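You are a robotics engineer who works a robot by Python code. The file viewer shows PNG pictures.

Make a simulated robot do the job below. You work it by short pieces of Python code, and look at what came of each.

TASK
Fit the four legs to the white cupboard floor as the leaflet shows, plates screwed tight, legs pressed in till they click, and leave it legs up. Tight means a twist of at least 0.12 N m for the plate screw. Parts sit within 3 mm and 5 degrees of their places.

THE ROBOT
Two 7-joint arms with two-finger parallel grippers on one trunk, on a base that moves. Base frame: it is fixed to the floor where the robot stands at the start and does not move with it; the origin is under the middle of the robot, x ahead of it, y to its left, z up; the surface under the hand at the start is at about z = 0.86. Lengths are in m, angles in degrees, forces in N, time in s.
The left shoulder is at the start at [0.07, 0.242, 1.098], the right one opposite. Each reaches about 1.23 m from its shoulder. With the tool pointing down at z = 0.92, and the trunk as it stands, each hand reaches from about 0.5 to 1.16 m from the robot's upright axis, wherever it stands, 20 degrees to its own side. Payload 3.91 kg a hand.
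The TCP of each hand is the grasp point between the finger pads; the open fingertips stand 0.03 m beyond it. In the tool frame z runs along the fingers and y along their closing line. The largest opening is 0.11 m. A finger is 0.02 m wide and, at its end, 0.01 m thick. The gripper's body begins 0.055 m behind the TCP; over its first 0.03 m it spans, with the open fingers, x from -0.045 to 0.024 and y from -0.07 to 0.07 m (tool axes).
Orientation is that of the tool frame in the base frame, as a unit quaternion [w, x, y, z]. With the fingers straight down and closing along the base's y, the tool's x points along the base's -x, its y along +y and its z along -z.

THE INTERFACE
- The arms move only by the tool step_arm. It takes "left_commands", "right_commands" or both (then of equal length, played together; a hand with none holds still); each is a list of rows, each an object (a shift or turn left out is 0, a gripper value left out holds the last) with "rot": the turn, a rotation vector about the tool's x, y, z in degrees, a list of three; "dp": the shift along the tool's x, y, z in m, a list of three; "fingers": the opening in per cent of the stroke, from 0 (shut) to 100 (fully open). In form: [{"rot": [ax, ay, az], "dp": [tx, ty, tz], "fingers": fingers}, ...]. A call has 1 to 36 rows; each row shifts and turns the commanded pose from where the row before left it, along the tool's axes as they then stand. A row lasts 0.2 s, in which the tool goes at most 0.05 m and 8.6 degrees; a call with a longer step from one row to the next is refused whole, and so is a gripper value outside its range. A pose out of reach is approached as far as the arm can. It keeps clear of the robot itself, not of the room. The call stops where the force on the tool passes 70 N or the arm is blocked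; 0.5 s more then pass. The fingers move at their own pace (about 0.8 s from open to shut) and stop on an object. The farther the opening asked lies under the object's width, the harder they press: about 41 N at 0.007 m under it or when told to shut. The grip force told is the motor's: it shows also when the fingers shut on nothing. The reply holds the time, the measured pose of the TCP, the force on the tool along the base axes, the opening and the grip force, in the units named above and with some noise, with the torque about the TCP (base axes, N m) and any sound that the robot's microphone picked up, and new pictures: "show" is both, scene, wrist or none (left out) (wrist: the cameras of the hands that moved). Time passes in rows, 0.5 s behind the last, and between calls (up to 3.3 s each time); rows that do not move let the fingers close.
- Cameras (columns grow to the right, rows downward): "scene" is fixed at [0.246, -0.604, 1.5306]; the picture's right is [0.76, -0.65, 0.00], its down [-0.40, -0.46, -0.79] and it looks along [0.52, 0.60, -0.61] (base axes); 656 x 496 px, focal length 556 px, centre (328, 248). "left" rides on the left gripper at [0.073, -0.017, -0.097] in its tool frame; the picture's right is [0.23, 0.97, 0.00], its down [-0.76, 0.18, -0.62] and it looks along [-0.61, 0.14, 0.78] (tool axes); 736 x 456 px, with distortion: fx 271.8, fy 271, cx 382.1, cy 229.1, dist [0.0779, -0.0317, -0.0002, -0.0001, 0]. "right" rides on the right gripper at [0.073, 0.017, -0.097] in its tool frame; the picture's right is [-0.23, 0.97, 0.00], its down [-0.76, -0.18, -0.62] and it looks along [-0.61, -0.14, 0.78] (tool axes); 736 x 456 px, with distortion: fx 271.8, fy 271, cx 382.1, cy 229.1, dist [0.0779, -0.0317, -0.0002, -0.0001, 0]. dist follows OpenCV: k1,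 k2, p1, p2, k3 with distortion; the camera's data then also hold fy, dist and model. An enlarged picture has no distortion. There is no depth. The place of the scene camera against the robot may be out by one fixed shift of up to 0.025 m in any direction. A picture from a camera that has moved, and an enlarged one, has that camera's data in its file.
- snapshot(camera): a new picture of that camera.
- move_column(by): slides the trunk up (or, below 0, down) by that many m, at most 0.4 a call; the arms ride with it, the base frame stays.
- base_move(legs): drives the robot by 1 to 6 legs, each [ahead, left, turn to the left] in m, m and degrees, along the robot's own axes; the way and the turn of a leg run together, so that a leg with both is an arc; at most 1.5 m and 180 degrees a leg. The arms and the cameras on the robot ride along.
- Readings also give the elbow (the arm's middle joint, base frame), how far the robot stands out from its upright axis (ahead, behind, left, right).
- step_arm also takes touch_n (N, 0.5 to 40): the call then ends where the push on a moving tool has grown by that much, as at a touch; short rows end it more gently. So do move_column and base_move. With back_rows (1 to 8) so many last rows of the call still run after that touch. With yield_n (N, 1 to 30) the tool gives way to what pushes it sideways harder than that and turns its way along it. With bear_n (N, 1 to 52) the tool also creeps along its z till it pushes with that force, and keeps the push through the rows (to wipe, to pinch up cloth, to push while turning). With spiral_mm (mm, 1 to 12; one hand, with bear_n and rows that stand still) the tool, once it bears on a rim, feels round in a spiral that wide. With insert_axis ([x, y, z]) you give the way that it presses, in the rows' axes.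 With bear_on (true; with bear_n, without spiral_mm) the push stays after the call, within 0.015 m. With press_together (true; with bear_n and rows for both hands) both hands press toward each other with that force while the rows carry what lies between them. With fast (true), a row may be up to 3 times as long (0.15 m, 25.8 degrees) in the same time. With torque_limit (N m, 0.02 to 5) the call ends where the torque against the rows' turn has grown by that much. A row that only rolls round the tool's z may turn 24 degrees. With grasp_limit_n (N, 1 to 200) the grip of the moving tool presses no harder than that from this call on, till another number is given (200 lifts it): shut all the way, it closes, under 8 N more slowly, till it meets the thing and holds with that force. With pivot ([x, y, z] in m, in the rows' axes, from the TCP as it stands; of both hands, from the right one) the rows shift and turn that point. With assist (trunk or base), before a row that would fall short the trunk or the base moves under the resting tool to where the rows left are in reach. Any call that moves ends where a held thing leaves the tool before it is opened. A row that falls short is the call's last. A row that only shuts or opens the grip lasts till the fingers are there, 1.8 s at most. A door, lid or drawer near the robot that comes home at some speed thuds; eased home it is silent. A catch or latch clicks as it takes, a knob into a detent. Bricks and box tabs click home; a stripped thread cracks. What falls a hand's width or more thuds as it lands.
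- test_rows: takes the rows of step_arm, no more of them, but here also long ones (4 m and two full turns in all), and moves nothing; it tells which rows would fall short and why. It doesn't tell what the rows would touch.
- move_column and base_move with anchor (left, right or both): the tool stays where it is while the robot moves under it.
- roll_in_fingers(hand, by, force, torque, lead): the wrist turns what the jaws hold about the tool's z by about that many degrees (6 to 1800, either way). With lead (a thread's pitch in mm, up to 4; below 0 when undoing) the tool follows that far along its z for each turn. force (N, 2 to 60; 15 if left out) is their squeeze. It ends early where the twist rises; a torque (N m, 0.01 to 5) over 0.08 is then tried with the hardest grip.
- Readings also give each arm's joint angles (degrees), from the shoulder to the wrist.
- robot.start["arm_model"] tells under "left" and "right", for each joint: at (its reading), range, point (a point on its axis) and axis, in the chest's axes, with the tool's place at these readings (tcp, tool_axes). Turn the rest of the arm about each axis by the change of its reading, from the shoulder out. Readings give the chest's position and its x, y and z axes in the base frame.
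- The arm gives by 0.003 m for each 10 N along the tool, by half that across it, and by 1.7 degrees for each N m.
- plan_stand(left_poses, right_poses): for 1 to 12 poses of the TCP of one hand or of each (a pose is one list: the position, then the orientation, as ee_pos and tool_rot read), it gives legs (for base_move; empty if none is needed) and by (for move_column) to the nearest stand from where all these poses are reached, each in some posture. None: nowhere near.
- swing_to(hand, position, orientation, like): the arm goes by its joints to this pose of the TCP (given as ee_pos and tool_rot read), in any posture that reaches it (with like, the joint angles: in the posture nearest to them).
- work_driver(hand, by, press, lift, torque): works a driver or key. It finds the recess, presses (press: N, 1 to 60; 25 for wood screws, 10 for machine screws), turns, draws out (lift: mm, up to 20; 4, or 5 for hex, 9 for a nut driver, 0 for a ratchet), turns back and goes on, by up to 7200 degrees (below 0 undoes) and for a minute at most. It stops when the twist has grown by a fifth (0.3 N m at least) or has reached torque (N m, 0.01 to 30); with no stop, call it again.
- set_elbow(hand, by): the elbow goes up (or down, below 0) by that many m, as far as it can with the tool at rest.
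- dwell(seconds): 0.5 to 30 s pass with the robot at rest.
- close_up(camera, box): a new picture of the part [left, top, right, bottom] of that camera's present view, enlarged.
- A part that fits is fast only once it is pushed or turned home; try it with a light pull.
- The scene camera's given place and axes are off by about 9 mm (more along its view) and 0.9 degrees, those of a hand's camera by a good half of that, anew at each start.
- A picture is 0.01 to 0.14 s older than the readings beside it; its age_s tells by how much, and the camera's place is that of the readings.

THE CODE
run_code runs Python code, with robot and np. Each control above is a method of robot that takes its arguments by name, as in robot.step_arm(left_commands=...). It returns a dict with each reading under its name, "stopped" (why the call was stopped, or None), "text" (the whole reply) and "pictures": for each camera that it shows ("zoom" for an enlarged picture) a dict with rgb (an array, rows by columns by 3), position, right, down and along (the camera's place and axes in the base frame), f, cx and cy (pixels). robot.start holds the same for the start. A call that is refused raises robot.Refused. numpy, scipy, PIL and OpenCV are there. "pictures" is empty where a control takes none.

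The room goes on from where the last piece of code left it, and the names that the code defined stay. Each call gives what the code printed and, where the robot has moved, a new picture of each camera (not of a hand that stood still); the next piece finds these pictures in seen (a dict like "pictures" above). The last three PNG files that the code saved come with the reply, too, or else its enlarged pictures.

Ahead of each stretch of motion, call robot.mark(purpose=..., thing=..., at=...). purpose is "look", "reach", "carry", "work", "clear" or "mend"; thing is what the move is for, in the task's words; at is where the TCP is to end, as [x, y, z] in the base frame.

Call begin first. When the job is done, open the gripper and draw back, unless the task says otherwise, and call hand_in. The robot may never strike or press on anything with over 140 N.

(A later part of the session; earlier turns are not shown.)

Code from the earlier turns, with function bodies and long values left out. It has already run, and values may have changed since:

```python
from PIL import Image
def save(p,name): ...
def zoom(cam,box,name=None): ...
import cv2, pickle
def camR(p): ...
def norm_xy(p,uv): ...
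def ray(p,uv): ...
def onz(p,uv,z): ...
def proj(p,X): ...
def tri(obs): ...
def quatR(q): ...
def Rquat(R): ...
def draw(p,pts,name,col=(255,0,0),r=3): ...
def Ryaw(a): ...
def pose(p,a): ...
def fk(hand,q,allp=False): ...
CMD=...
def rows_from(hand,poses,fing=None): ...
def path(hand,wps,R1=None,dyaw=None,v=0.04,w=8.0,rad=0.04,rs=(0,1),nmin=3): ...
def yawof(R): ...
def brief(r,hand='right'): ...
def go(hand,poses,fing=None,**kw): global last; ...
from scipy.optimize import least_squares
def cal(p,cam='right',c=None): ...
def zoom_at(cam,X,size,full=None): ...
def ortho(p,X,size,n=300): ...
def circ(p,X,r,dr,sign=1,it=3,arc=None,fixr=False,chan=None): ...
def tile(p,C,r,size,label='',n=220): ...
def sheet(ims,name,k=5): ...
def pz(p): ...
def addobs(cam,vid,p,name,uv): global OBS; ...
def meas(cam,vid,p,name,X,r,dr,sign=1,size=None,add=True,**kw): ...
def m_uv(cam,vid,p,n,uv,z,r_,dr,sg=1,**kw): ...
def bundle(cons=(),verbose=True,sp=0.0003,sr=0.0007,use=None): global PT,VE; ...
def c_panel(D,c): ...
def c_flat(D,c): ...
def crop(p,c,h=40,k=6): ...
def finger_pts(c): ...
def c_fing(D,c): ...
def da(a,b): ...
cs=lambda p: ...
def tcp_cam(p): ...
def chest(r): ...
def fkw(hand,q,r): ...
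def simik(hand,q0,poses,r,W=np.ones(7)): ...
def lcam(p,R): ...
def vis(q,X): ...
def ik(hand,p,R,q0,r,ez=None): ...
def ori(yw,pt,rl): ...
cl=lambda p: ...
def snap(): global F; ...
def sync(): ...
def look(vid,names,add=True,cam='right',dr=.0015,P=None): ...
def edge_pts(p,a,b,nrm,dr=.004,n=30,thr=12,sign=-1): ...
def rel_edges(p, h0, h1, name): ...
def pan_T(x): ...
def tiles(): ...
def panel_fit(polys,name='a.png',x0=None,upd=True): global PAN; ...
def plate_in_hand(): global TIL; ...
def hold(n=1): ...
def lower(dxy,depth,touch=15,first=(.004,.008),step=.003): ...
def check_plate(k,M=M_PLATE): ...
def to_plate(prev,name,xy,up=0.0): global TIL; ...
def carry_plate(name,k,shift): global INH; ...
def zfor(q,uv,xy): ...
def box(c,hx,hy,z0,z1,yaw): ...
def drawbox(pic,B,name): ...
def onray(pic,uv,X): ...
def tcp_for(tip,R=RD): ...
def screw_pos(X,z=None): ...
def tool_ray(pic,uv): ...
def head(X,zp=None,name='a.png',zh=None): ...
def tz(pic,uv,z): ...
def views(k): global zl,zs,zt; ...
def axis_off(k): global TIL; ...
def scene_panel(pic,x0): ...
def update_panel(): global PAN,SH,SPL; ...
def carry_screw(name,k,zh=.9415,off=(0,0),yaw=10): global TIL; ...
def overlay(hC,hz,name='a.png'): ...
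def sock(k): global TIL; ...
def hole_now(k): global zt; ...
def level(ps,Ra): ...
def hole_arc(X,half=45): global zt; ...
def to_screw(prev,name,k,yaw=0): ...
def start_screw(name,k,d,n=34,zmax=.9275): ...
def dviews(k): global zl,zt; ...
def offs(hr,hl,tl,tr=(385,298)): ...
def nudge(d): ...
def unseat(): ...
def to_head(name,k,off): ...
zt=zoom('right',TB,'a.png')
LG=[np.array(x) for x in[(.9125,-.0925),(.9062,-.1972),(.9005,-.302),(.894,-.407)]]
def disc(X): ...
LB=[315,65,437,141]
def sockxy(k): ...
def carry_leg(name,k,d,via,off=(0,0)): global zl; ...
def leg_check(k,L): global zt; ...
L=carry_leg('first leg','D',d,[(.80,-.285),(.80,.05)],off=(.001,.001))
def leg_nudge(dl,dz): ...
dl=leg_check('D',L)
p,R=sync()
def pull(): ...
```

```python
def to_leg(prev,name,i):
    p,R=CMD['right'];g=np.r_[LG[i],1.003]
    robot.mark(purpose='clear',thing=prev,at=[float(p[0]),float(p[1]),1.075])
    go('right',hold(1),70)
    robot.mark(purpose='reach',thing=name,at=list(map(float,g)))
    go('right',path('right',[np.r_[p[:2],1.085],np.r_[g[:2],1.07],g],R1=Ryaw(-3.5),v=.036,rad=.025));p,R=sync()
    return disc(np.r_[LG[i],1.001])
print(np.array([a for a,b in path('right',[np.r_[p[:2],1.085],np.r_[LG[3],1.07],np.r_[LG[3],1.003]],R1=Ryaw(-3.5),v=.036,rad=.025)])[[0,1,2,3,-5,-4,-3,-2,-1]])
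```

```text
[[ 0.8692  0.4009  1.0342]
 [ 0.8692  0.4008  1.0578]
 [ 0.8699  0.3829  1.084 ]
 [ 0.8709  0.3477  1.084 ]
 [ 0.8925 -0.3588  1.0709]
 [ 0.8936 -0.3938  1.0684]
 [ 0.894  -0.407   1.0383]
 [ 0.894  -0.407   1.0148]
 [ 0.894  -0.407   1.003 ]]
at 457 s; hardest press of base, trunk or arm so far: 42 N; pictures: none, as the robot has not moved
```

```python
d=to_leg('first leg','second leg',3);update_panel()
```

```text
t 457.9 stop: None | pos [0.8672, 0.4008, 1.0215] cmd [0.8691 0.4009 1.0224] yaw -2.98 z [ 0.004  -0.0001 -1.    ] F [-0.6, -0.5, 0.6] T [0.01, -0.01, 0.02] w 0.0773 g 0.0 
  q [96.0, -12.9, -97.9, 65.2, -81.3, 83.6, -99.6] elbow [0.7164, -0.0861, 1.2653]
  >> left_mean force: [-0.01, -0.29, 0.02]
  >> right_mean force: [0.51, 0.85, -0.83]
  >> right joints allow a turn about the tool's z of: [280.0, -70.0]
  >> hardest press of base, trunk or arm so far: 42 N
  >> stops so far: 2
t 464.1 stop: None | pos [0.8895, -0.4056, 1.0017] cmd [ 0.894 -0.407  1.003] yaw -3.44 z [ 0.0019 -0.0041 -1.    ] F [0.7, -0.2, -0.1] T [0.01, -0.04, 0.0] w 0.0773 g 0.0 
  q [98.2, 61.9, -102.9, 103.2, -88.0, 83.3, -135.7] elbow [0.485, -0.7028, 1.248]
  >> right joints allow a turn about the tool's z of: [300.0, -30.0]
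  >> hardest press of base, trunk or arm so far: 42 N
  >> stops so far: 2
at [ 0.8916 -0.4051  1.0017] yaw -3.39 z [ 0.004  -0.0023 -1.    ]
disc [ 0.8938 -0.4066  1.001 ] 5.8822004762811714e-05 tool [-0.0023 -0.0013  0.0007]
panel moved mm [ 1.0478 -2.2759] deg 1.3657032183823583 0.00018096258634489604
{'A': array([0.6575, 0.1601, 0.8851]), 'B': array([0.8573, 0.1527, 0.8851]), 'C': array([0.6648, 0.356 , 0.8851]), 'D': array([0.8646, 0.3485, 0.8851])}
at 464 s; hardest press of base, trunk or arm so far: 42 N; pictures: scene, right, a.png
```

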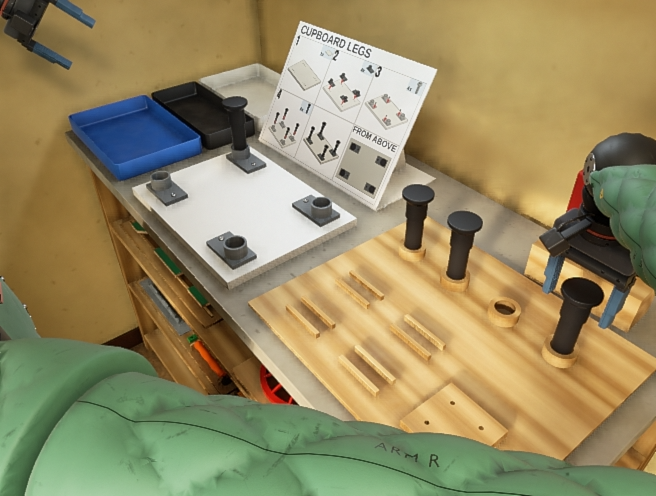

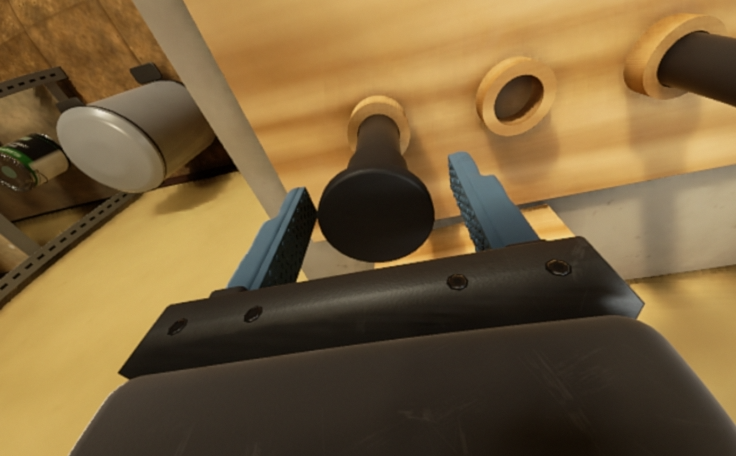

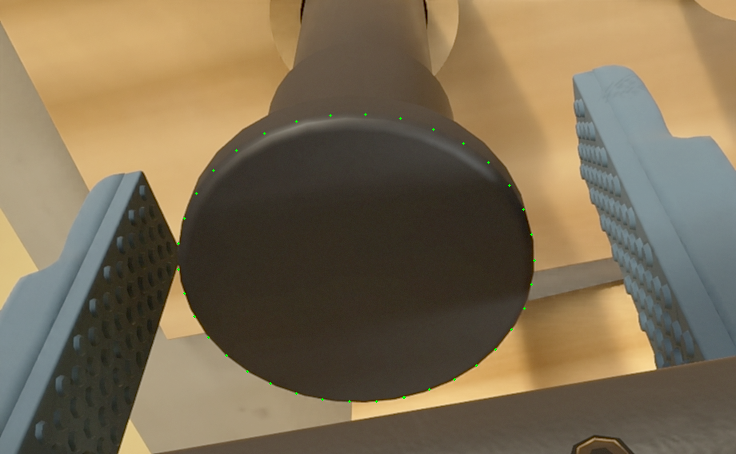

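```python
L=carry_leg('second leg','C',d,[(.80,-.25)],off=(.001,.002));dl=leg_check('C',L)
```

```text
t 466.1 stop: None | pos [0.8905, -0.4056, 1.0028] cmd [ 0.8931 -0.4059  1.0017] yaw -4.01 z [ 0.0099 -0.0043 -0.9999] F [0.2, -1.0, 2.9] T [-0.08, -0.09, 0.02] w 0.0544 g 40.9 
  q [98.2, 61.9, -102.8, 103.1, -88.1, 83.3, -135.4] elbow [0.485, -0.7028, 1.248]
  >> right joints allow a turn about the tool's z of: [300.0, -30.0]
  >> hardest press of base, trunk or arm so far: 42 N
  >> stops so far: 2
at [ 0.8925 -0.4072  1.0044] yaw -3.89 z [ 0.0084 -0.0031 -1.    ]
disc [ 0.8955 -0.4081  1.001 ] 6.363133934192758e-05 tool [-0.003  -0.0007  0.0034]
every row is in reach 30
t 472.6 stop: None | pos [0.6635, 0.4111, 1.0631] cmd [0.6677 0.4099 1.0604] yaw -3.44 z [ 0.0021  0.0039 -1.    ] F [-0.2, 0.2, -0.5] T [0.02, -0.03, -0.02] w 0.0544 g 40.8 
  q [100.3, -12.0, -94.2, 89.4, -80.3, 83.4, -76.0] elbow [0.7114, -0.0957, 1.3064]
  >> right joints allow a turn about the tool's z of: [260.0, -90.0]
  >> hardest press of base, trunk or arm so far: 42 N
  >> stops so far: 2
at [0.6638 0.4114 1.0647] yaw -3.39 z [-0.0014  0.005  -1.    ]
socket [0.6665 0.4093 0.9096] 2.289920133611255e-05 [-0.003  -0.0027  0.1551] leg [0.6617 0.4109 0.9283] 5.3994632536901246e-05 [ 0.0019 -0.0013  0.1364] delta [  4.7988  -1.6711 -18.7212]
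at 473 s; hardest press of base, trunk or arm so far: 42 N; pictures: scene, right, a.png, b.png
```

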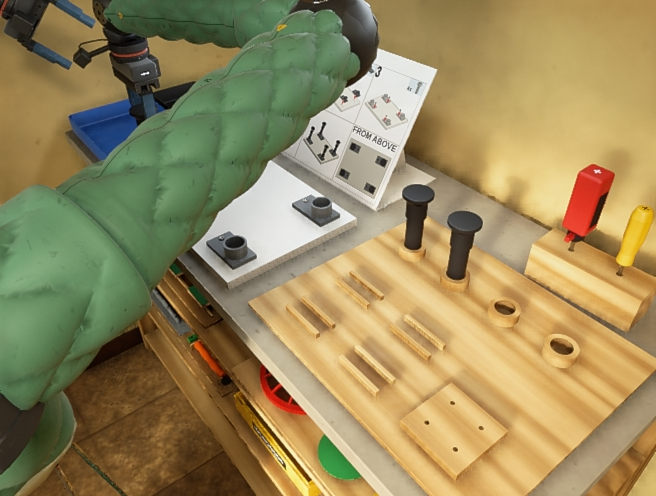

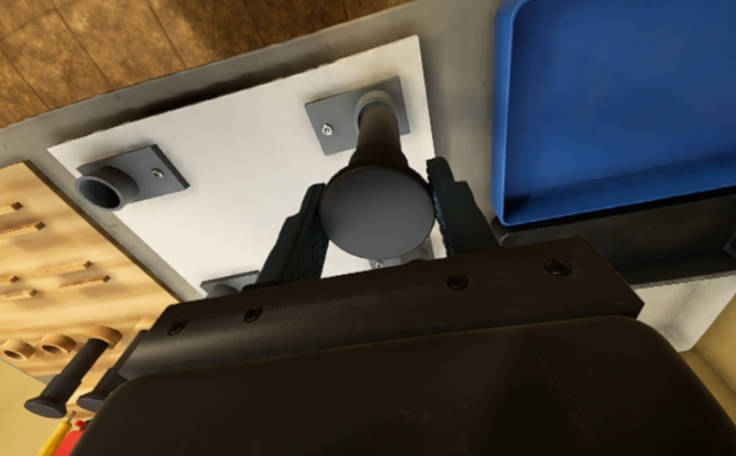

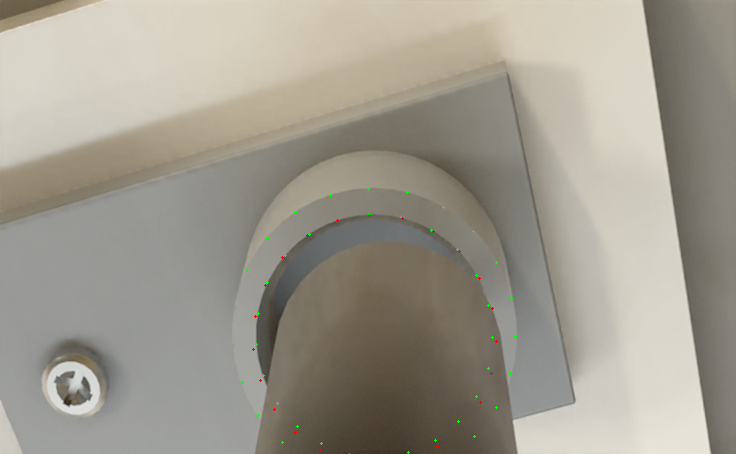

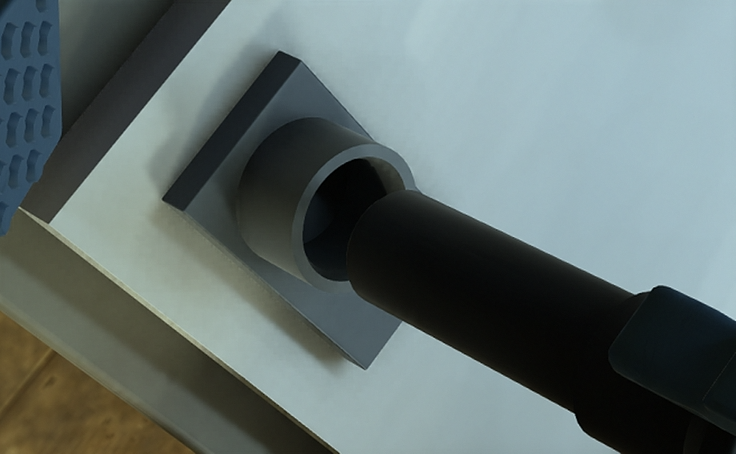

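```python
def legfit(uvs,L):
    P=np.array([tz(zt,uv,L-.001) for uv in uvs]);s=least_squares(lambda c:np.linalg.norm(P[:,:2]-c,axis=1)-.0172,[0,0.]);print(s.x,s.fun*1e3);return np.r_[s.x,L]
LBt=legfit([(283,310),(330,256),(388,241),(440,253),(476,284)],L)
def leg_check(k,LBt=None):
    global zt
    p,R=sync();zt=zoom('right',LB);pc=cal(zt);arc=list(range(95,236,4));X=np.r_[sockxy(k),.9096]
    S,r_,e=circ(pc,X,.018,.004,1,arc=arc,it=4,fixr=True);B=p+R@(LBt if LBt is not None else np.array([-.001,0,.137]))
    im=(255*(zt['rgb']/255.)**.5).astype(np.uint8)
    for C,rr,col in((S,.018,(0,255,0)),(S,.0215,(0,255,0)),(B,.0172,(255,0,0))):
        for u,v in proj(pc,[C+[rr*np.cos(a),rr*np.sin(a),0] for a in np.linspace(0,6.28,25)]): cv2.circle(im,(int(u+.5),int(v+.5)),1,col,-1)
    Image.fromarray(im).save('a.png');print('socket',S,e,(S-p)@R,'delta',(S-B)*1e3)
    save(zoom_at('left',X+[0,0,.01],.03),'b.png');return S-B
dl=leg_check('C',LBt);leg_nudge(dl,.012);dl=leg_check('C',LBt)
```

```text
[-0.0022 -0.0002] [-0.2656  0.1365  0.1151  0.1048 -0.294 ]
at [0.6638 0.4114 1.0647] yaw -3.39 z [-0.0014  0.005  -1.    ]
socket [0.6665 0.4093 0.9096] 2.0575168255803494e-05 [-0.003  -0.0027  0.1551] delta [  0.6518  -2.5212 -16.7184]
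t 473.5 stop: None | pos [0.665, 0.4087, 1.0486] cmd [0.6644 0.4091 1.0527] yaw -3.44 z [ 0.0021  0.0039 -1.    ] F [-0.5, 0.3, -0.7] T [0.0, 0.01, 0.01] w 0.0544 g 41.2 
  q [100.0, -11.8, -95.5, 89.8, -80.6, 82.1, -75.9] elbow [0.7115, -0.0962, 1.3045]
  >> right joints allow a turn about the tool's z of: [260.0, -90.0]
  >> hardest press of base, trunk or arm so far: 42 N
  >> stops so far: 2
at [0.6655 0.408  1.0503] yaw -3.51 z [ 0.0005  0.0028 -1.    ]
socket [0.6672 0.4087 0.9096] 2.2418874891665802e-05 [-0.0016  0.0004  0.1407] delta [-0.5864  0.5894 -2.3081]
at 473 s; hardest press of base, trunk or arm so far: 42 N; pictures: scene, right, a.png, b.png
```

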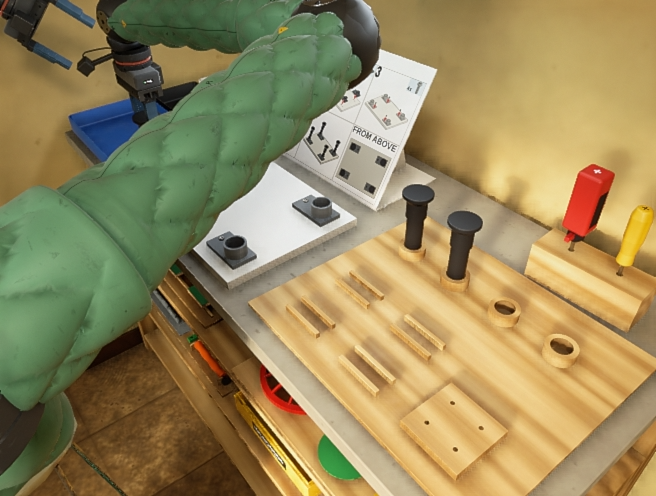

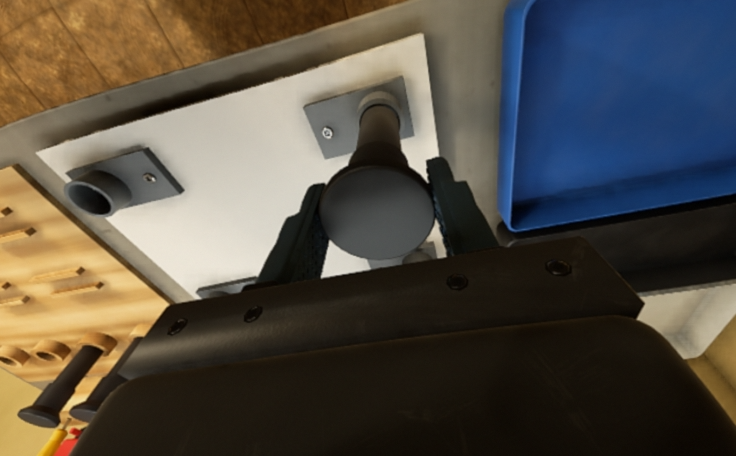

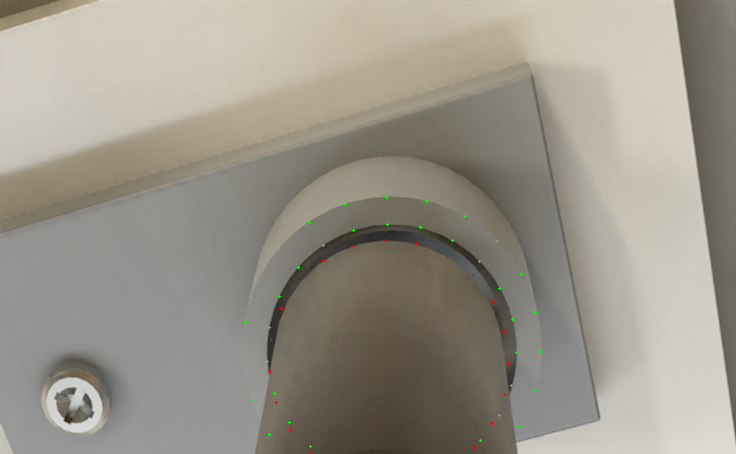

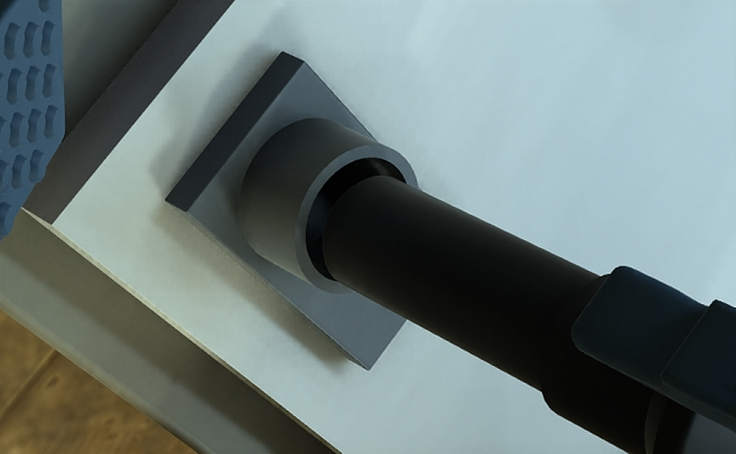

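```python
def press_leg(name,k,dl):
    p,R=CMD['right']
    robot.mark(purpose='work',thing=name+', pressed in till it clicks',at=[float(p[0]),float(p[1]),1.022])
    r=lower(dl[:2]*.6,-dl[2]+.0245+.012,touch=16,first=(.002,.005),step=.0035);p,R=sync()
    if 'snap' in r['text'] or 'click' in r['text']: pull()
    save(zoom('right',LB),'a.png');save(zoom_at('left',np.r_[sockxy(k),.92],.03),'b.png')
press_leg('second leg','C',dl)
```

```text
t 476.3 stop: stopped in row 12 (right hand): the force on the tool changed by as much as was asked; the commanded pose now lies on the row's line, as far along as the tool got | pos [0.6654, 0.4083, 1.022] cmd [0.6651 0.4084 1.0103] yaw -3.44 z [ 0.  0. -1.] F [1.8, 2.4, 3.4] T [-0.15, -0.02, 0.01] w 0.0544 g 41.1 
  q [98.5, -12.1, -97.1, 89.8, -82.0, 80.9, -75.8] elbow [0.7161, -0.0939, 1.2871]
  >> right joints allow a turn about the tool's z of: [250.0, -90.0]
  >> heard: snap
  >> hardest press of base, trunk or arm so far: 42 N
  >> stops so far: 2
  >> stopped in row 12 (right hand): the force on the tool changed by as much as was asked; the commanded pose now lies on the row's line, as far along as the tool got
at [0.6655 0.4083 1.0217] yaw -3.41 z [ 0.0015  0.0011 -1.    ]
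t 477.4 stop: stopped in row 3 (right hand): the force on the tool changed by as much as was asked; the commanded pose now lies on the row's line, as far along as the tool got | pos [0.6649, 0.4084, 1.0212] cmd [0.6655 0.4083 1.0217] yaw -3.21 z [ 0.002  -0.0001 -1.    ] F [0.1, 0.1, -0.8] T [0.0, 0.01, -0.01] w 0.0544 g 40.9 
  q [98.5, -12.0, -97.1, 89.9, -82.0, 80.9, -75.8] elbow [0.7137, -0.0896, 1.2869]
  >> right joints allow a turn about the tool's z of: [250.0, -90.0]
  >> hardest press of base, trunk or arm so far: 42 N
  >> stops so far: 2
  >> stopped in row 3 (right hand): the force on the tool changed by as much as was asked; the commanded pose now lies on the row's line, as far along as the tool got
at [0.6652 0.4071 1.022 ] yaw -3.31 z [-0.0013  0.0014 -1.    ]
rose mm 0.2991632703452929
at 477 s; hardest press of base, trunk or arm so far: 42 N; pictures: scene, right, a.png, b.png
```

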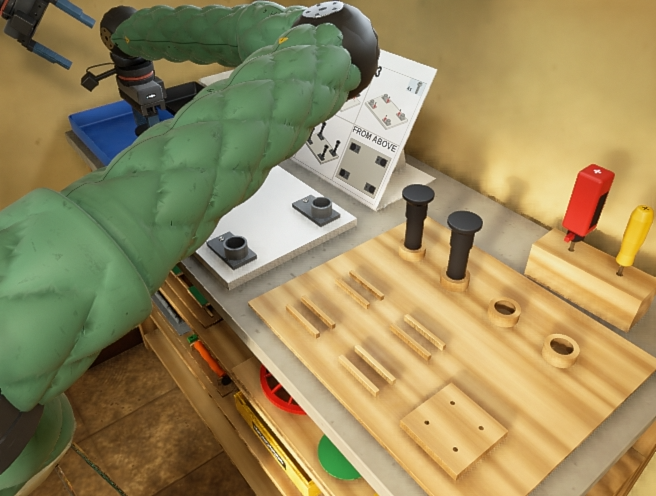

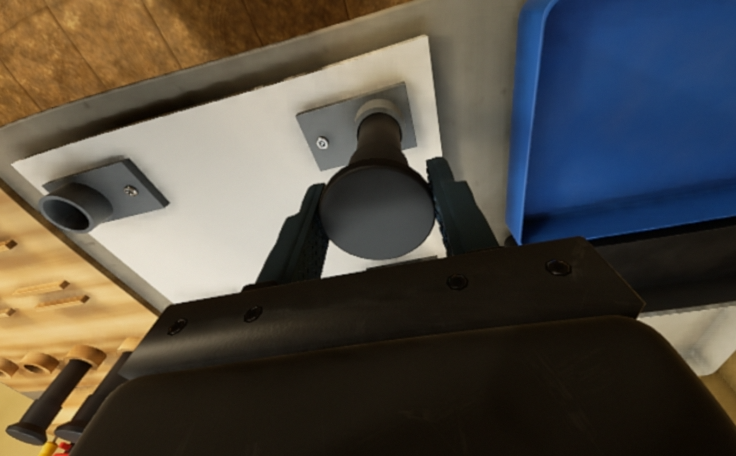

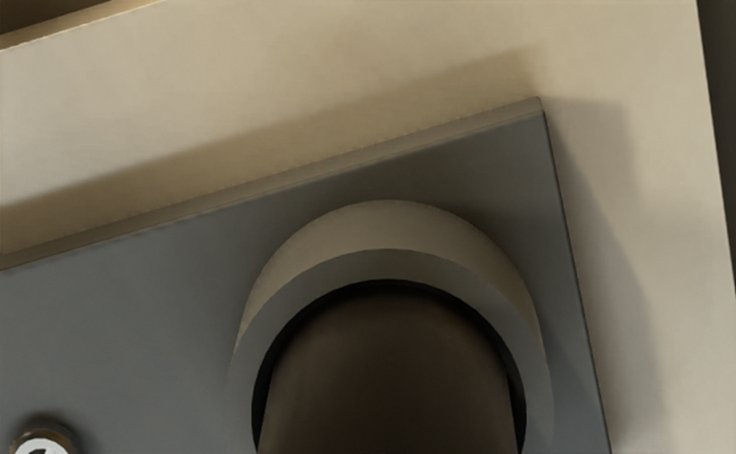

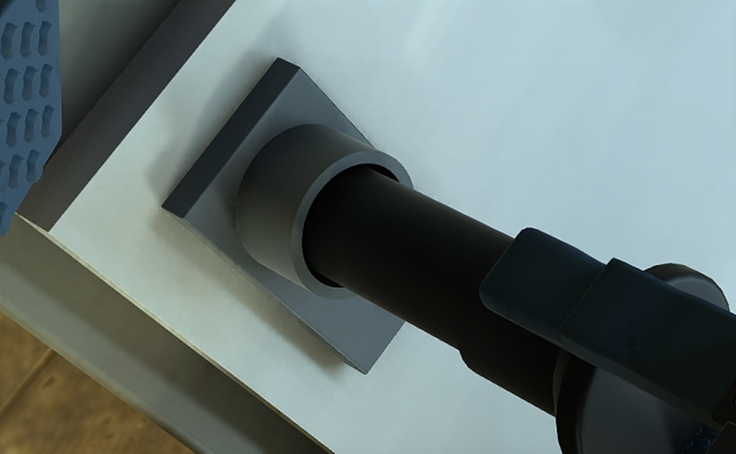

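```python
d=to_leg('second leg','third leg',1);update_panel()
```

```text
t 477.9 stop: None | pos [0.6629, 0.4072, 1.022] cmd [0.6652 0.4071 1.022 ] yaw -3.21 z [-0.0001 -0.002  -1.    ] F [0.1, 0.3, 0.4] T [-0.02, 0.0, -0.02] w 0.0776 g 0.1 
  q [98.6, -12.1, -97.1, 89.9, -82.0, 81.0, -75.8] elbow [0.713, -0.091, 1.2881]
  >> left_mean force: [-0.2, -0.09, -0.24]
  >> right_mean force: [0.12, 0.89, -0.77]
  >> right joints allow a turn about the tool's z of: [250.0, -90.0]
  >> hardest press of base, trunk or arm so far: 42 N
  >> stops so far: 2
t 483.2 stop: None | pos [0.9018, -0.1973, 1.0011] cmd [ 0.9062 -0.1972  1.003 ] yaw -3.21 z [ 0.0001  0.002  -1.    ] F [0.1, -0.5, 0.1] T [-0.03, 0.01, 0.03] w 0.0776 g 0.0 
  q [96.9, 45.4, -101.0, 103.9, -86.9, 82.5, -118.7] elbow [0.6014, -0.599, 1.2544]
  >> right joints allow a turn about the tool's z of: [290.0, -50.0]
  >> hardest press of base, trunk or arm so far: 42 N
  >> stops so far: 2
at [ 0.9049 -0.198   1.0025] yaw -3.25 z [ 0.0008  0.0011 -1.    ]
disc [ 0.9076 -0.1977  1.001 ] 5.7018764388232224e-05 tool [-0.0026  0.0005  0.0015]
panel moved mm [ 0.3887 -2.9509] deg 1.60700652307699 0.00015335081446093968
{'A': array([0.6572, 0.159 , 0.8851]), 'B': array([0.8571, 0.1524, 0.8851]), 'C': array([0.6637, 0.3549, 0.8851]), 'D': array([0.8636, 0.3483, 0.8851])}
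at 483 s; hardest press of base, trunk or arm so far: 42 N; pictures: scene, right, a.png
```

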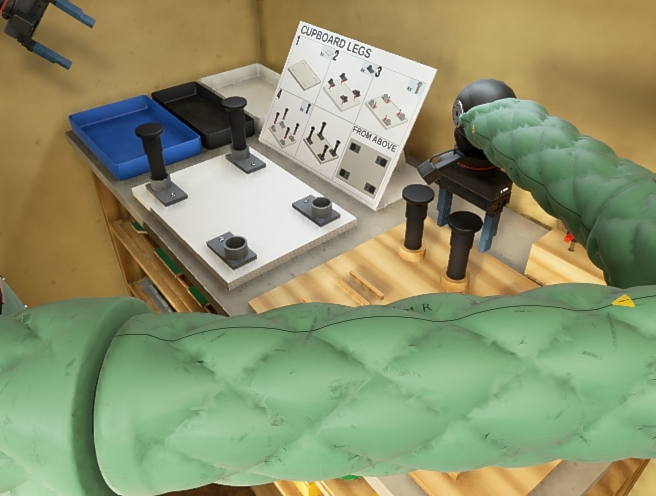

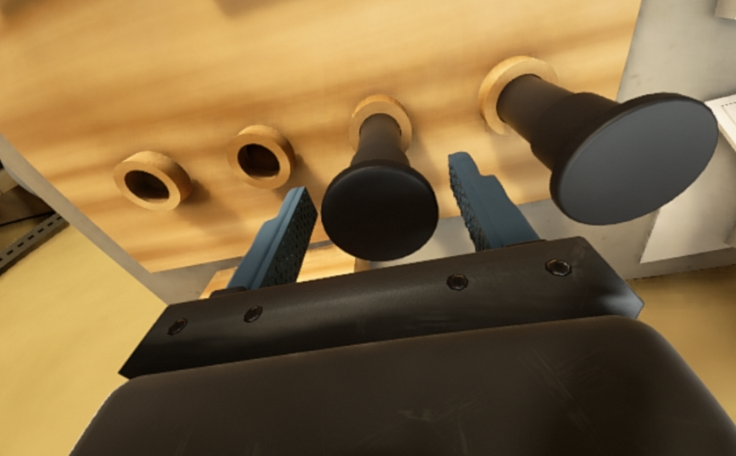

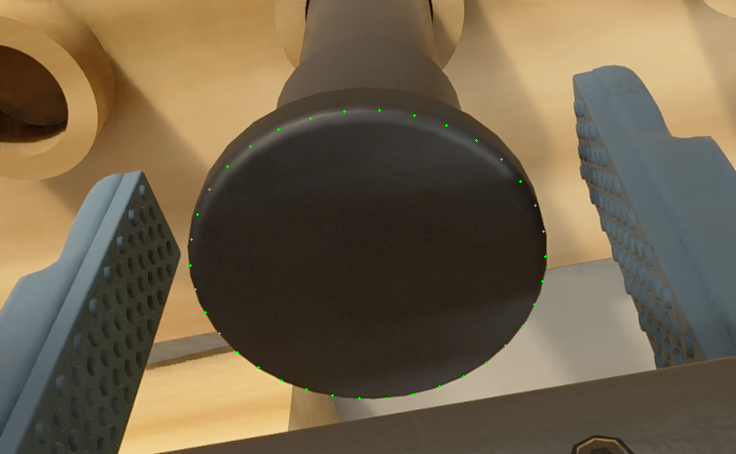

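```python
L=carry_leg('third leg','A',d*[1.4,1,1],[(.81,-.15)],off=(0,0));dl=leg_check('A')
Image.fromarray((255*(zt['rgb']/255.)**.5).astype(np.uint8)).save('a.png')
```

```text
t 484.2 stop: None | pos [0.9068, -0.1974, 1.0004] cmd [ 0.9075 -0.1974  1.0025] yaw -3.21 z [ 0.0001  0.002  -1.    ] F [-0.5, -0.6, 2.2] T [-0.11, 0.07, -0.01] w 0.0542 g 41.4 
  q [96.8, 45.0, -101.0, 103.3, -86.9, 82.6, -119.0] elbow [0.6031, -0.599, 1.2558]
  >> right joints allow a turn about the tool's z of: [290.0, -50.0]
  >> hardest press of base, trunk or arm so far: 42 N
  >> stops so far: 2
at [ 0.9088 -0.196   1.002 ] yaw -3.26 z [-0.0008  0.0017 -1.    ]
disc [ 0.9088 -0.1965  1.001 ] 6.380647798721883e-05 tool [ 0.     -0.0005  0.001 ]
every row is in reach 18
t 488.2 stop: None | pos [0.6535, 0.1067, 1.0575] cmd [0.6555 0.107  1.058 ] yaw -3.90 z [ 0.0021  0.0019 -1.    ] F [0.3, -0.2, -1.0] T [0.01, -0.01, 0.02] w 0.0542 g 40.7 
  q [101.4, 20.0, -96.3, 122.4, -82.8, 82.1, -74.6] elbow [0.7102, -0.3919, 1.3148]
  >> right joints allow a turn about the tool's z of: [300.0, -90.0]
  >> hardest press of base, trunk or arm so far: 42 N
  >> stops so far: 2
at [0.6554 0.1061 1.0593] yaw -3.89 z [ 0.0041  0.0021 -1.    ]
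socket [0.6557 0.1072 0.9096] 2.2767244148947513e-05 [0.0003 0.0007 0.1497] delta [ -1.2423   0.8643 -12.7527]
at 488 s; hardest press of base, trunk or arm so far: 42 N; pictures: scene, right, b.png, a.png
```

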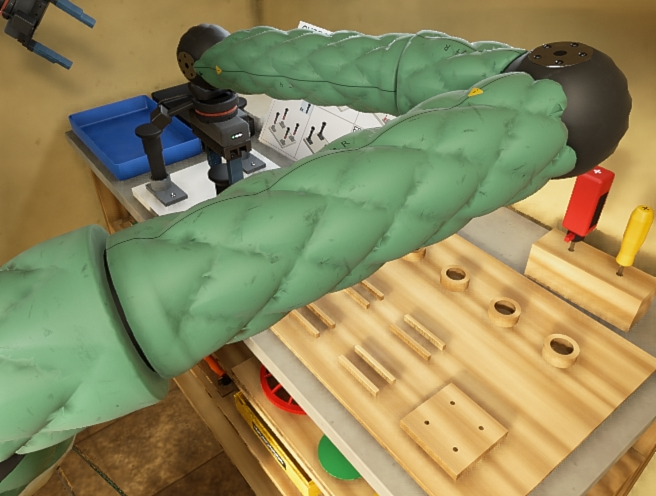

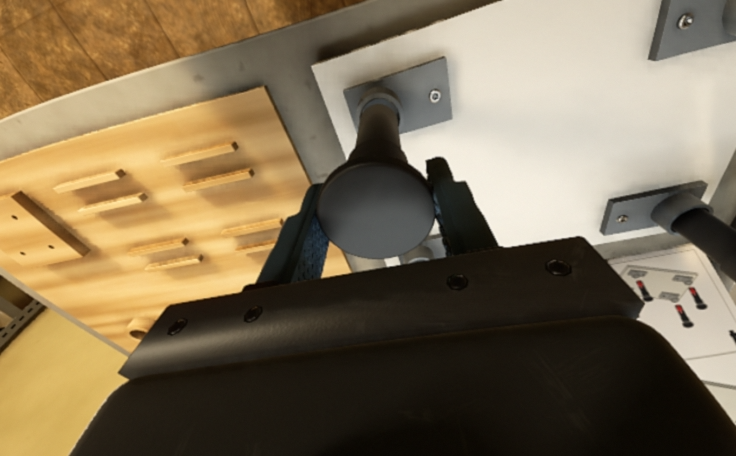

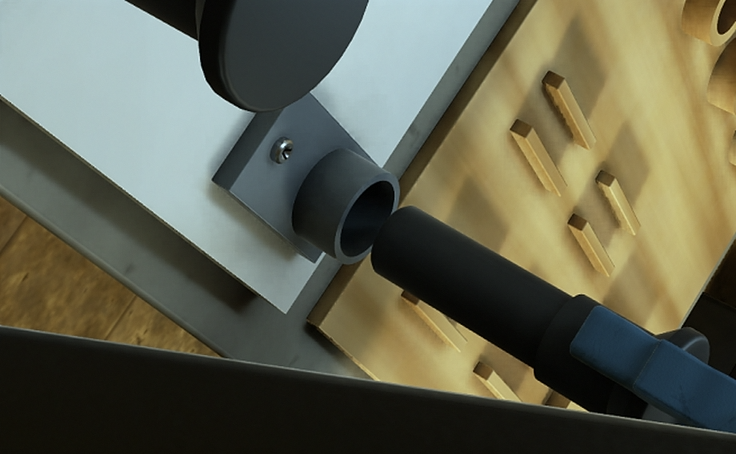

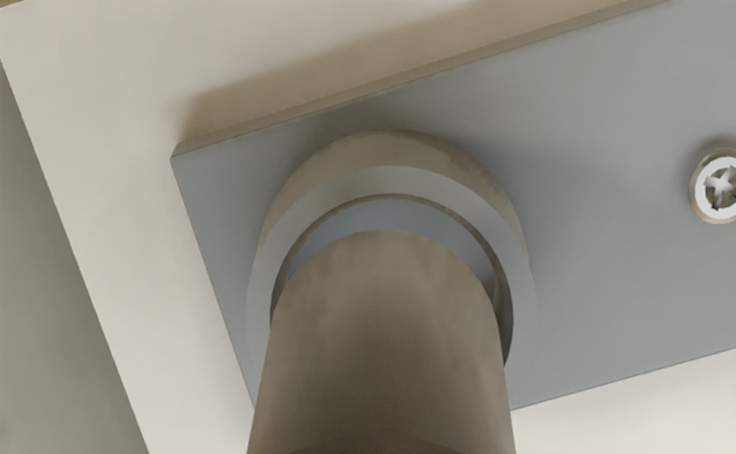

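```python
LBt=legfit([(288,281),(325,246),(385,229),(440,245),(480,283)],L);dl=leg_check('A',LBt)
if np.hypot(*dl[:2])<.0016: press_leg('third leg','A',dl*[1.3,1.3,1])
```

```text
[-0.0001 -0.0004] [-0.2289  0.0095  0.2514  0.0441 -0.2499]
at [0.6554 0.1061 1.0593] yaw -3.89 z [ 0.0041  0.0021 -1.    ]
socket [0.6557 0.1072 0.9096] 2.4721645030343492e-05 [0.0003 0.0007 0.1497] delta [ -0.3453   1.1742 -13.7439]
t 491.7 stop: stopped in row 15 (right hand): the force on the tool changed by as much as was asked; the commanded pose now lies on the row's line, as far along as the tool got | pos [0.6556, 0.1076, 1.0206] cmd [0.6551 0.107  1.0088] yaw -3.90 z [ 0.0019 -0.0021 -1.    ] F [4.9, -3.4, 1.8] T [0.13, 0.07, -0.04] w 0.0542 g 41.3 
  q [99.4, 19.3, -98.9, 122.3, -86.0, 80.4, -74.0] elbow [0.7131, -0.3862, 1.2938]
  >> right joints allow a turn about the tool's z of: [250.0, -90.0]
  >> heard: snap
  >> hardest press of base, trunk or arm so far: 42 N
  >> stops so far: 2
  >> stopped in row 15 (right hand): the force on the tool changed by as much as was asked; the commanded pose now lies on the row's line, as far along as the tool got
at [0.6562 0.1069 1.0197] yaw -3.98 z [ 0.0014 -0.0013 -1.    ]
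t 492.7 stop: stopped in row 3 (right hand): the force on the tool changed by as much as was asked; the commanded pose now lies on the row's line, as far along as the tool got | pos [0.6545, 0.108, 1.0202] cmd [0.6562 0.1069 1.0197] yaw -4.01 z [ 0.  0. -1.] F [-1.9, -0.6, -2.7] T [0.09, 0.04, -0.07] w 0.0542 g 40.7 
  q [99.4, 19.3, -98.9, 122.3, -85.9, 80.4, -73.8] elbow [0.7118, -0.3872, 1.2935]
  >> right joints allow a turn about the tool's z of: [250.0, -90.0]
  >> hardest press of base, trunk or arm so far: 42 N
  >> stops so far: 2
  >> stopped in row 3 (right hand): the force on the tool changed by as much as was asked; the commanded pose now lies on the row's line, as far along as the tool got
at [0.656  0.1088 1.0214] yaw -4.04 z [ 0.0017 -0.0016 -1.    ]
rose mm 1.6275261671649943
at 493 s; hardest press of base, trunk or arm so far: 42 N; pictures: scene, right, a.png, b.png
```

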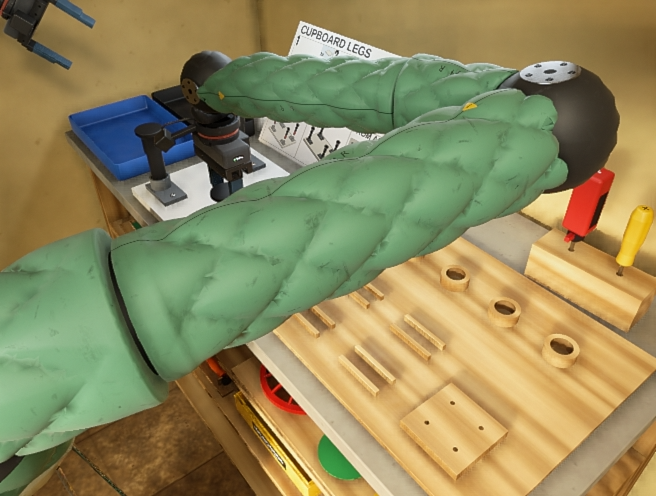

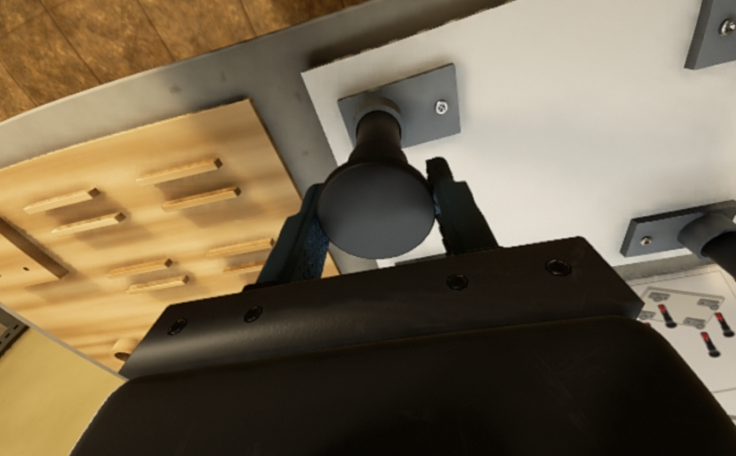

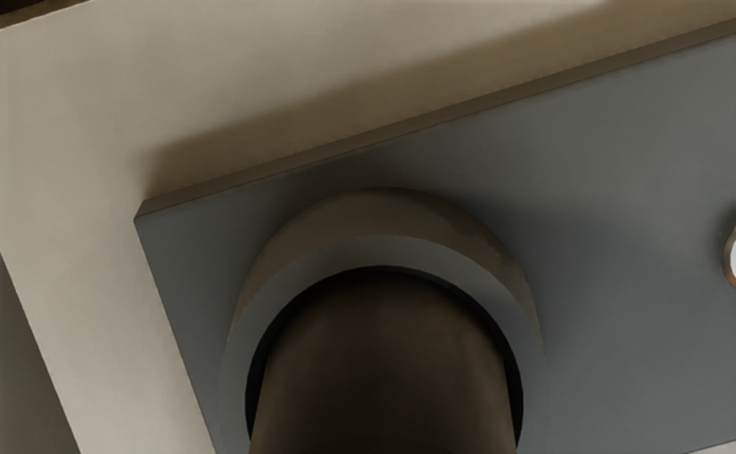

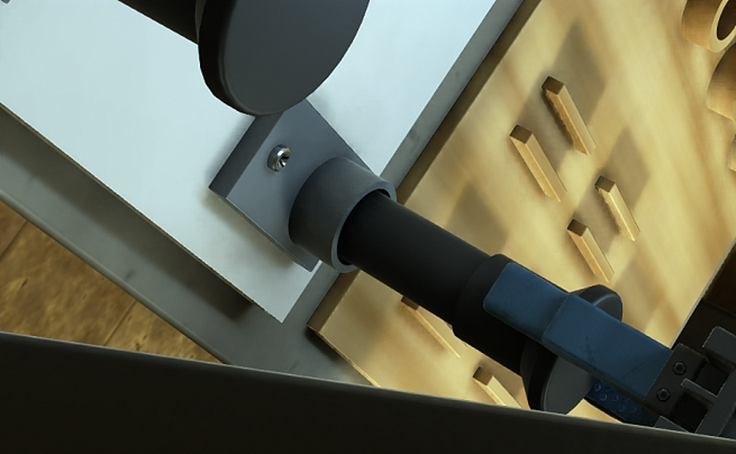

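```python
LG[0]=LG[0]+[.0015,0]
d=to_leg('third leg','fourth leg',0);update_panel()
```

```text
t 493.2 stop: None | pos [0.6544, 0.1075, 1.02] cmd [0.656  0.1088 1.0214] yaw -3.55 z [-0.0001 -0.002  -1.    ] F [1.0, 0.5, 0.2] T [0.01, -0.01, 0.02] w 0.0774 g 0.0 
  q [99.3, 19.3, -98.9, 122.4, -85.9, 80.4, -74.3] elbow [0.7118, -0.3872, 1.2935]
  >> left_mean force: [-0.1, -0.06, 0.07]
  >> right_mean force: [-0.49, -0.11, -0.92]
  >> right joints allow a turn about the tool's z of: [250.0, -90.0]
  >> hardest press of base, trunk or arm so far: 42 N
  >> stops so far: 2
t 496.8 stop: None | pos [0.9161, -0.0906, 0.9996] cmd [ 0.914  -0.0925  1.003 ] yaw -3.09 z [ 0.0001  0.004  -1.    ] F [0.3, 0.5, 0.5] T [-0.02, 0.02, 0.01] w 0.0774 g 0.0 
  q [96.0, 35.3, -100.0, 100.0, -86.3, 82.3, -112.8] elbow [0.6563, -0.5259, 1.2583]
  >> right joints allow a turn about the tool's z of: [280.0, -50.0]
  >> hardest press of base, trunk or arm so far: 42 N
  >> stops so far: 2
at [ 0.9163 -0.0916  1.0009] yaw -3.05 z [-0.0029  0.0037 -1.    ]
disc [ 0.9124 -0.093   1.001 ] 4.249953941408771e-05 tool [ 0.0039 -0.0016 -0.0001]
panel moved mm [-0.6865 -2.1256] deg 1.2373506932244718 0.00016522992368793454
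{'A': array([0.6555, 0.1605, 0.8851]), 'B': array([0.8554, 0.1526, 0.8851]), 'C': array([0.6633, 0.3563, 0.8851]), 'D': array([0.8631, 0.3484, 0.8851])}
at 497 s; hardest press of base, trunk or arm so far: 42 N; pictures: scene, right, a.png
```

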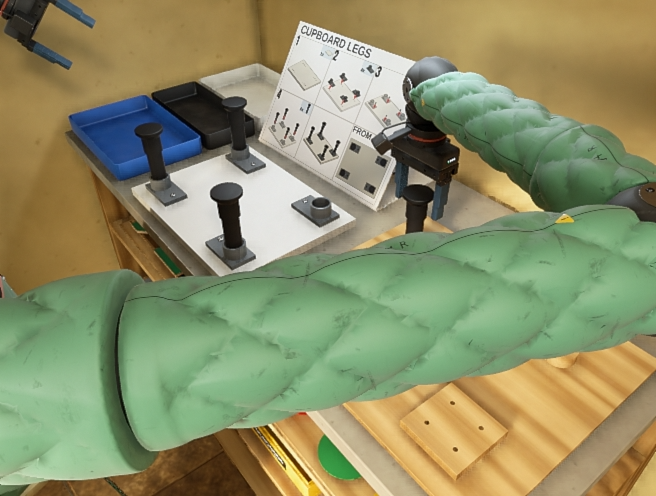

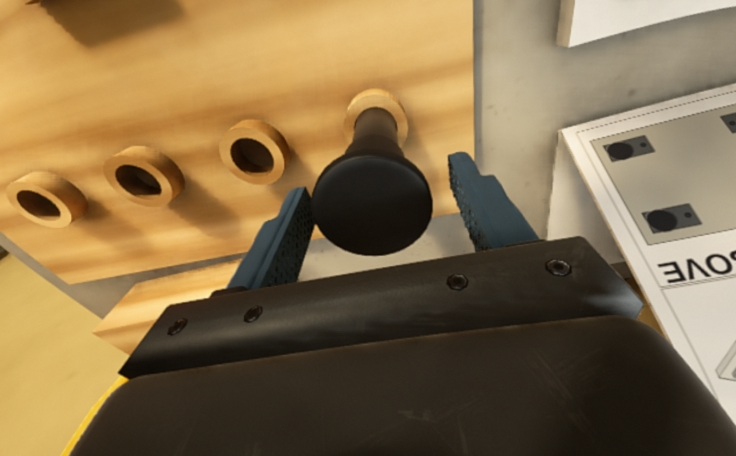

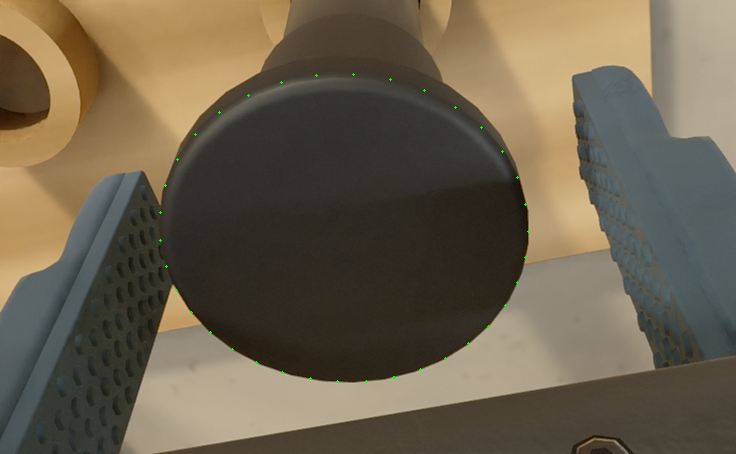

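```python
L=carry_leg('fourth leg','B',d*[1.3,1,1],[],off=(0,.0005));dl=leg_check('B')
Image.fromarray((255*(zt['rgb']/255.)**.5).astype(np.uint8)).save('a.png')
```

```text
t 497.9 stop: None | pos [0.9124, -0.0908, 1.0007] cmd [ 0.9128 -0.0924  1.0009] yaw -3.09 z [-0.006   0.0002 -1.    ] F [0.6, -0.1, 0.4] T [-0.03, -0.07, -0.03] w 0.0541 g 41.3 
  q [96.0, 35.5, -100.0, 100.5, -86.4, 82.5, -112.5] elbow [0.657, -0.5246, 1.2539]
  >> right joints allow a turn about the tool's z of: [280.0, -50.0]
  >> hardest press of base, trunk or arm so far: 42 N
  >> stops so far: 2
at [ 0.9111 -0.0916  1.0008] yaw -3.09 z [-0.0049  0.0003 -1.    ]
disc [ 0.9105 -0.092   1.001 ] 5.830099418472831e-05 tool [ 0.0006 -0.0005 -0.0002]
every row is in reach 12
t 500.9 stop: None | pos [0.8546, 0.098, 1.0567] cmd [0.8533 0.1011 1.0568] yaw -3.67 z [ 0.0002  0.006  -1.    ] F [0.8, -0.7, -1.1] T [0.0, 0.04, 0.0] w 0.0541 g 40.4 
  q [98.8, 19.7, -96.7, 99.3, -82.7, 84.4, -97.5] elbow [0.7149, -0.3903, 1.292]
  >> right joints allow a turn about the tool's z of: [300.0, -70.0]
  >> hardest press of base, trunk or arm so far: 42 N
  >> stops so far: 2
at [0.8543 0.0994 1.0575] yaw -3.60 z [ 0.0021  0.0045 -1.    ]
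socket [0.8535 0.1021 0.9096] 2.490128263108078e-05 [0.0012 0.002  0.1479] delta [ -2.026    2.1679 -10.8561]
at 501 s; hardest press of base, trunk or arm so far: 42 N; pictures: scene, right, b.png, a.png
```

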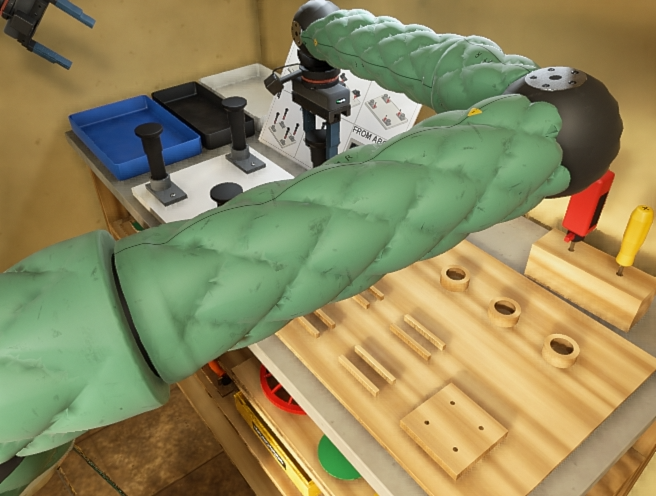

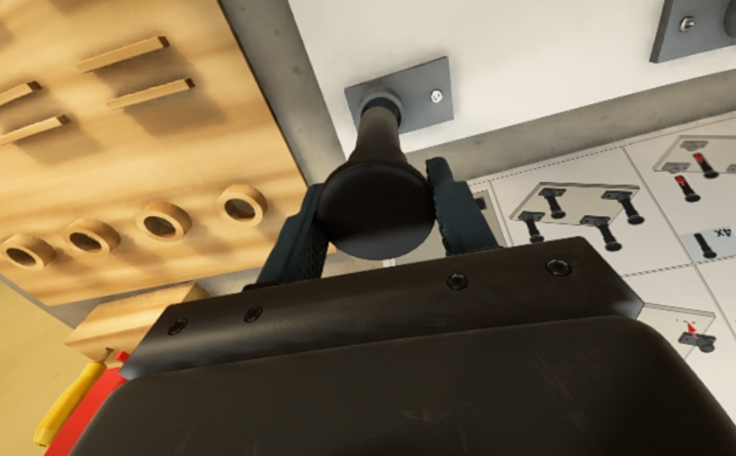

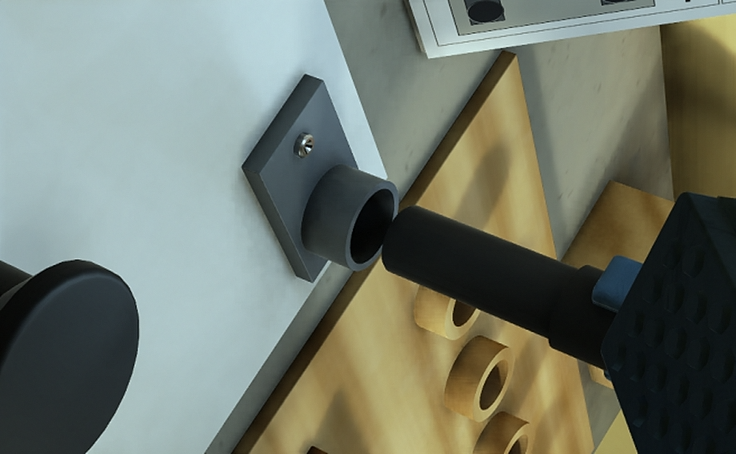

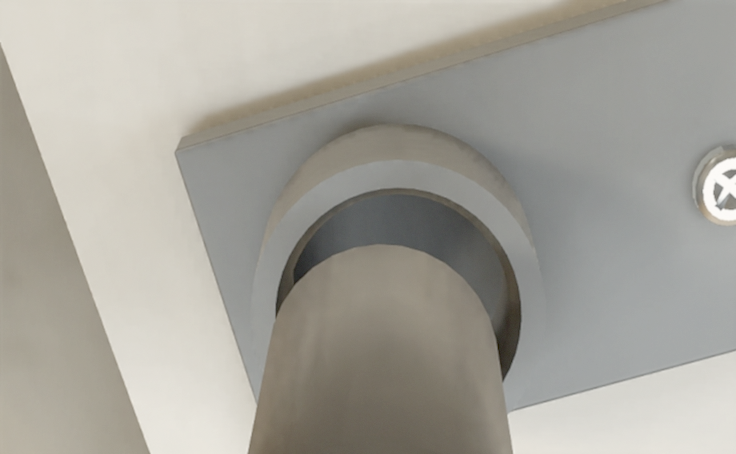

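```python
LBt=legfit([(283,300),(325,259),(382,244),(440,261),(478,298)],L);dl=leg_check('B',LBt)
leg_nudge(dl,.007);dl=leg_check('B',LBt)
if np.hypot(*dl[:2])<.0016: press_leg('fourth leg','B',dl*[1.2,1.2,1])
```

```text
[-0.0016 -0.001 ] [-0.2686  0.0674  0.2258  0.0398 -0.2612]
at [0.8543 0.0994 1.0575] yaw -3.60 z [ 0.0021  0.0045 -1.    ]
socket [0.8535 0.1021 0.9096] 2.5112581075417695e-05 [0.0012 0.002  0.1479] delta [ -2.5629   3.255  -13.0134]
t 501.7 stop: None | pos [0.8526, 0.1021, 1.0495] cmd [0.852  0.1023 1.0505] yaw -3.67 z [ 0.0002  0.006  -1.    ] F [-0.3, 0.1, -0.3] T [0.0, 0.01, -0.03] w 0.0541 g 40.4 
  q [98.5, 19.4, -96.9, 99.5, -83.1, 84.1, -97.0] elbow [0.7153, -0.3857, 1.2858]
  >> right joints allow a turn about the tool's z of: [300.0, -70.0]
  >> hardest press of base, trunk or arm so far: 42 N
  >> stops so far: 2
at [0.8514 0.1022 1.0499] yaw -3.56 z [-0.0003  0.0049 -1.    ]
socket [0.8529 0.101  0.9096] 1.8877675611190733e-05 [-0.0017 -0.0018  0.1403] delta [ 0.0291 -0.7148 -5.429 ]
t 504.7 stop: stopped in row 13 (right hand): the force on the tool changed by as much as was asked; the commanded pose now lies on the row's line, as far along as the tool got | pos [0.8534, 0.1021, 1.0197] cmd [0.8514 0.1017 1.0064] yaw -3.55 z [-0.002   0.0001 -1.    ] F [4.5, -4.8, 1.7] T [0.04, 0.06, 0.0] w 0.0541 g 41.3 
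  q [97.1, 19.0, -98.6, 99.2, -84.7, 82.5, -97.0] elbow [0.7152, -0.3854, 1.2763]
  >> right joints allow a turn about the tool's z of: [270.0, -70.0]
  >> heard: snap
  >> hardest press of base, trunk or arm so far: 42 N
  >> stops so far: 2
  >> stopped in row 13 (right hand): the force on the tool changed by as much as was asked; the commanded pose now lies on the row's line, as far along as the tool got
at [0.8541 0.1027 1.0194] yaw -3.65 z [ 0.0005  0.0021 -1.    ]
t 505.7 stop: stopped in row 3 (right hand): the force on the tool changed by as much as was asked; the commanded pose now lies on the row's line, as far along as the tool got | pos [0.852, 0.1026, 1.0192] cmd [0.8541 0.1027 1.0194] yaw -3.78 z [ 0.004  -0.0001 -1.    ] F [1.6, -3.4, -1.0] T [-0.23, 0.01, -0.02] w 0.0541 g 40.7 
  q [97.1, 19.0, -98.6, 99.4, -84.9, 82.4, -96.7] elbow [0.7167, -0.3853, 1.2758]
  >> right joints allow a turn about the tool's z of: [270.0, -70.0]
  >> hardest press of base, trunk or arm so far: 42 N
  >> stops so far: 2
  >> stopped in row 3 (right hand): the force on the tool changed by as much as was asked; the commanded pose now lies on the row's line, as far along as the tool got
at [0.8524 0.1025 1.0197] yaw -3.70 z [ 0.002   0.0011 -1.    ]
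rose mm 0.33316780282754976
at 506 s; hardest press of base, trunk or arm so far: 42 N; pictures: scene, right, a.png, b.png
```

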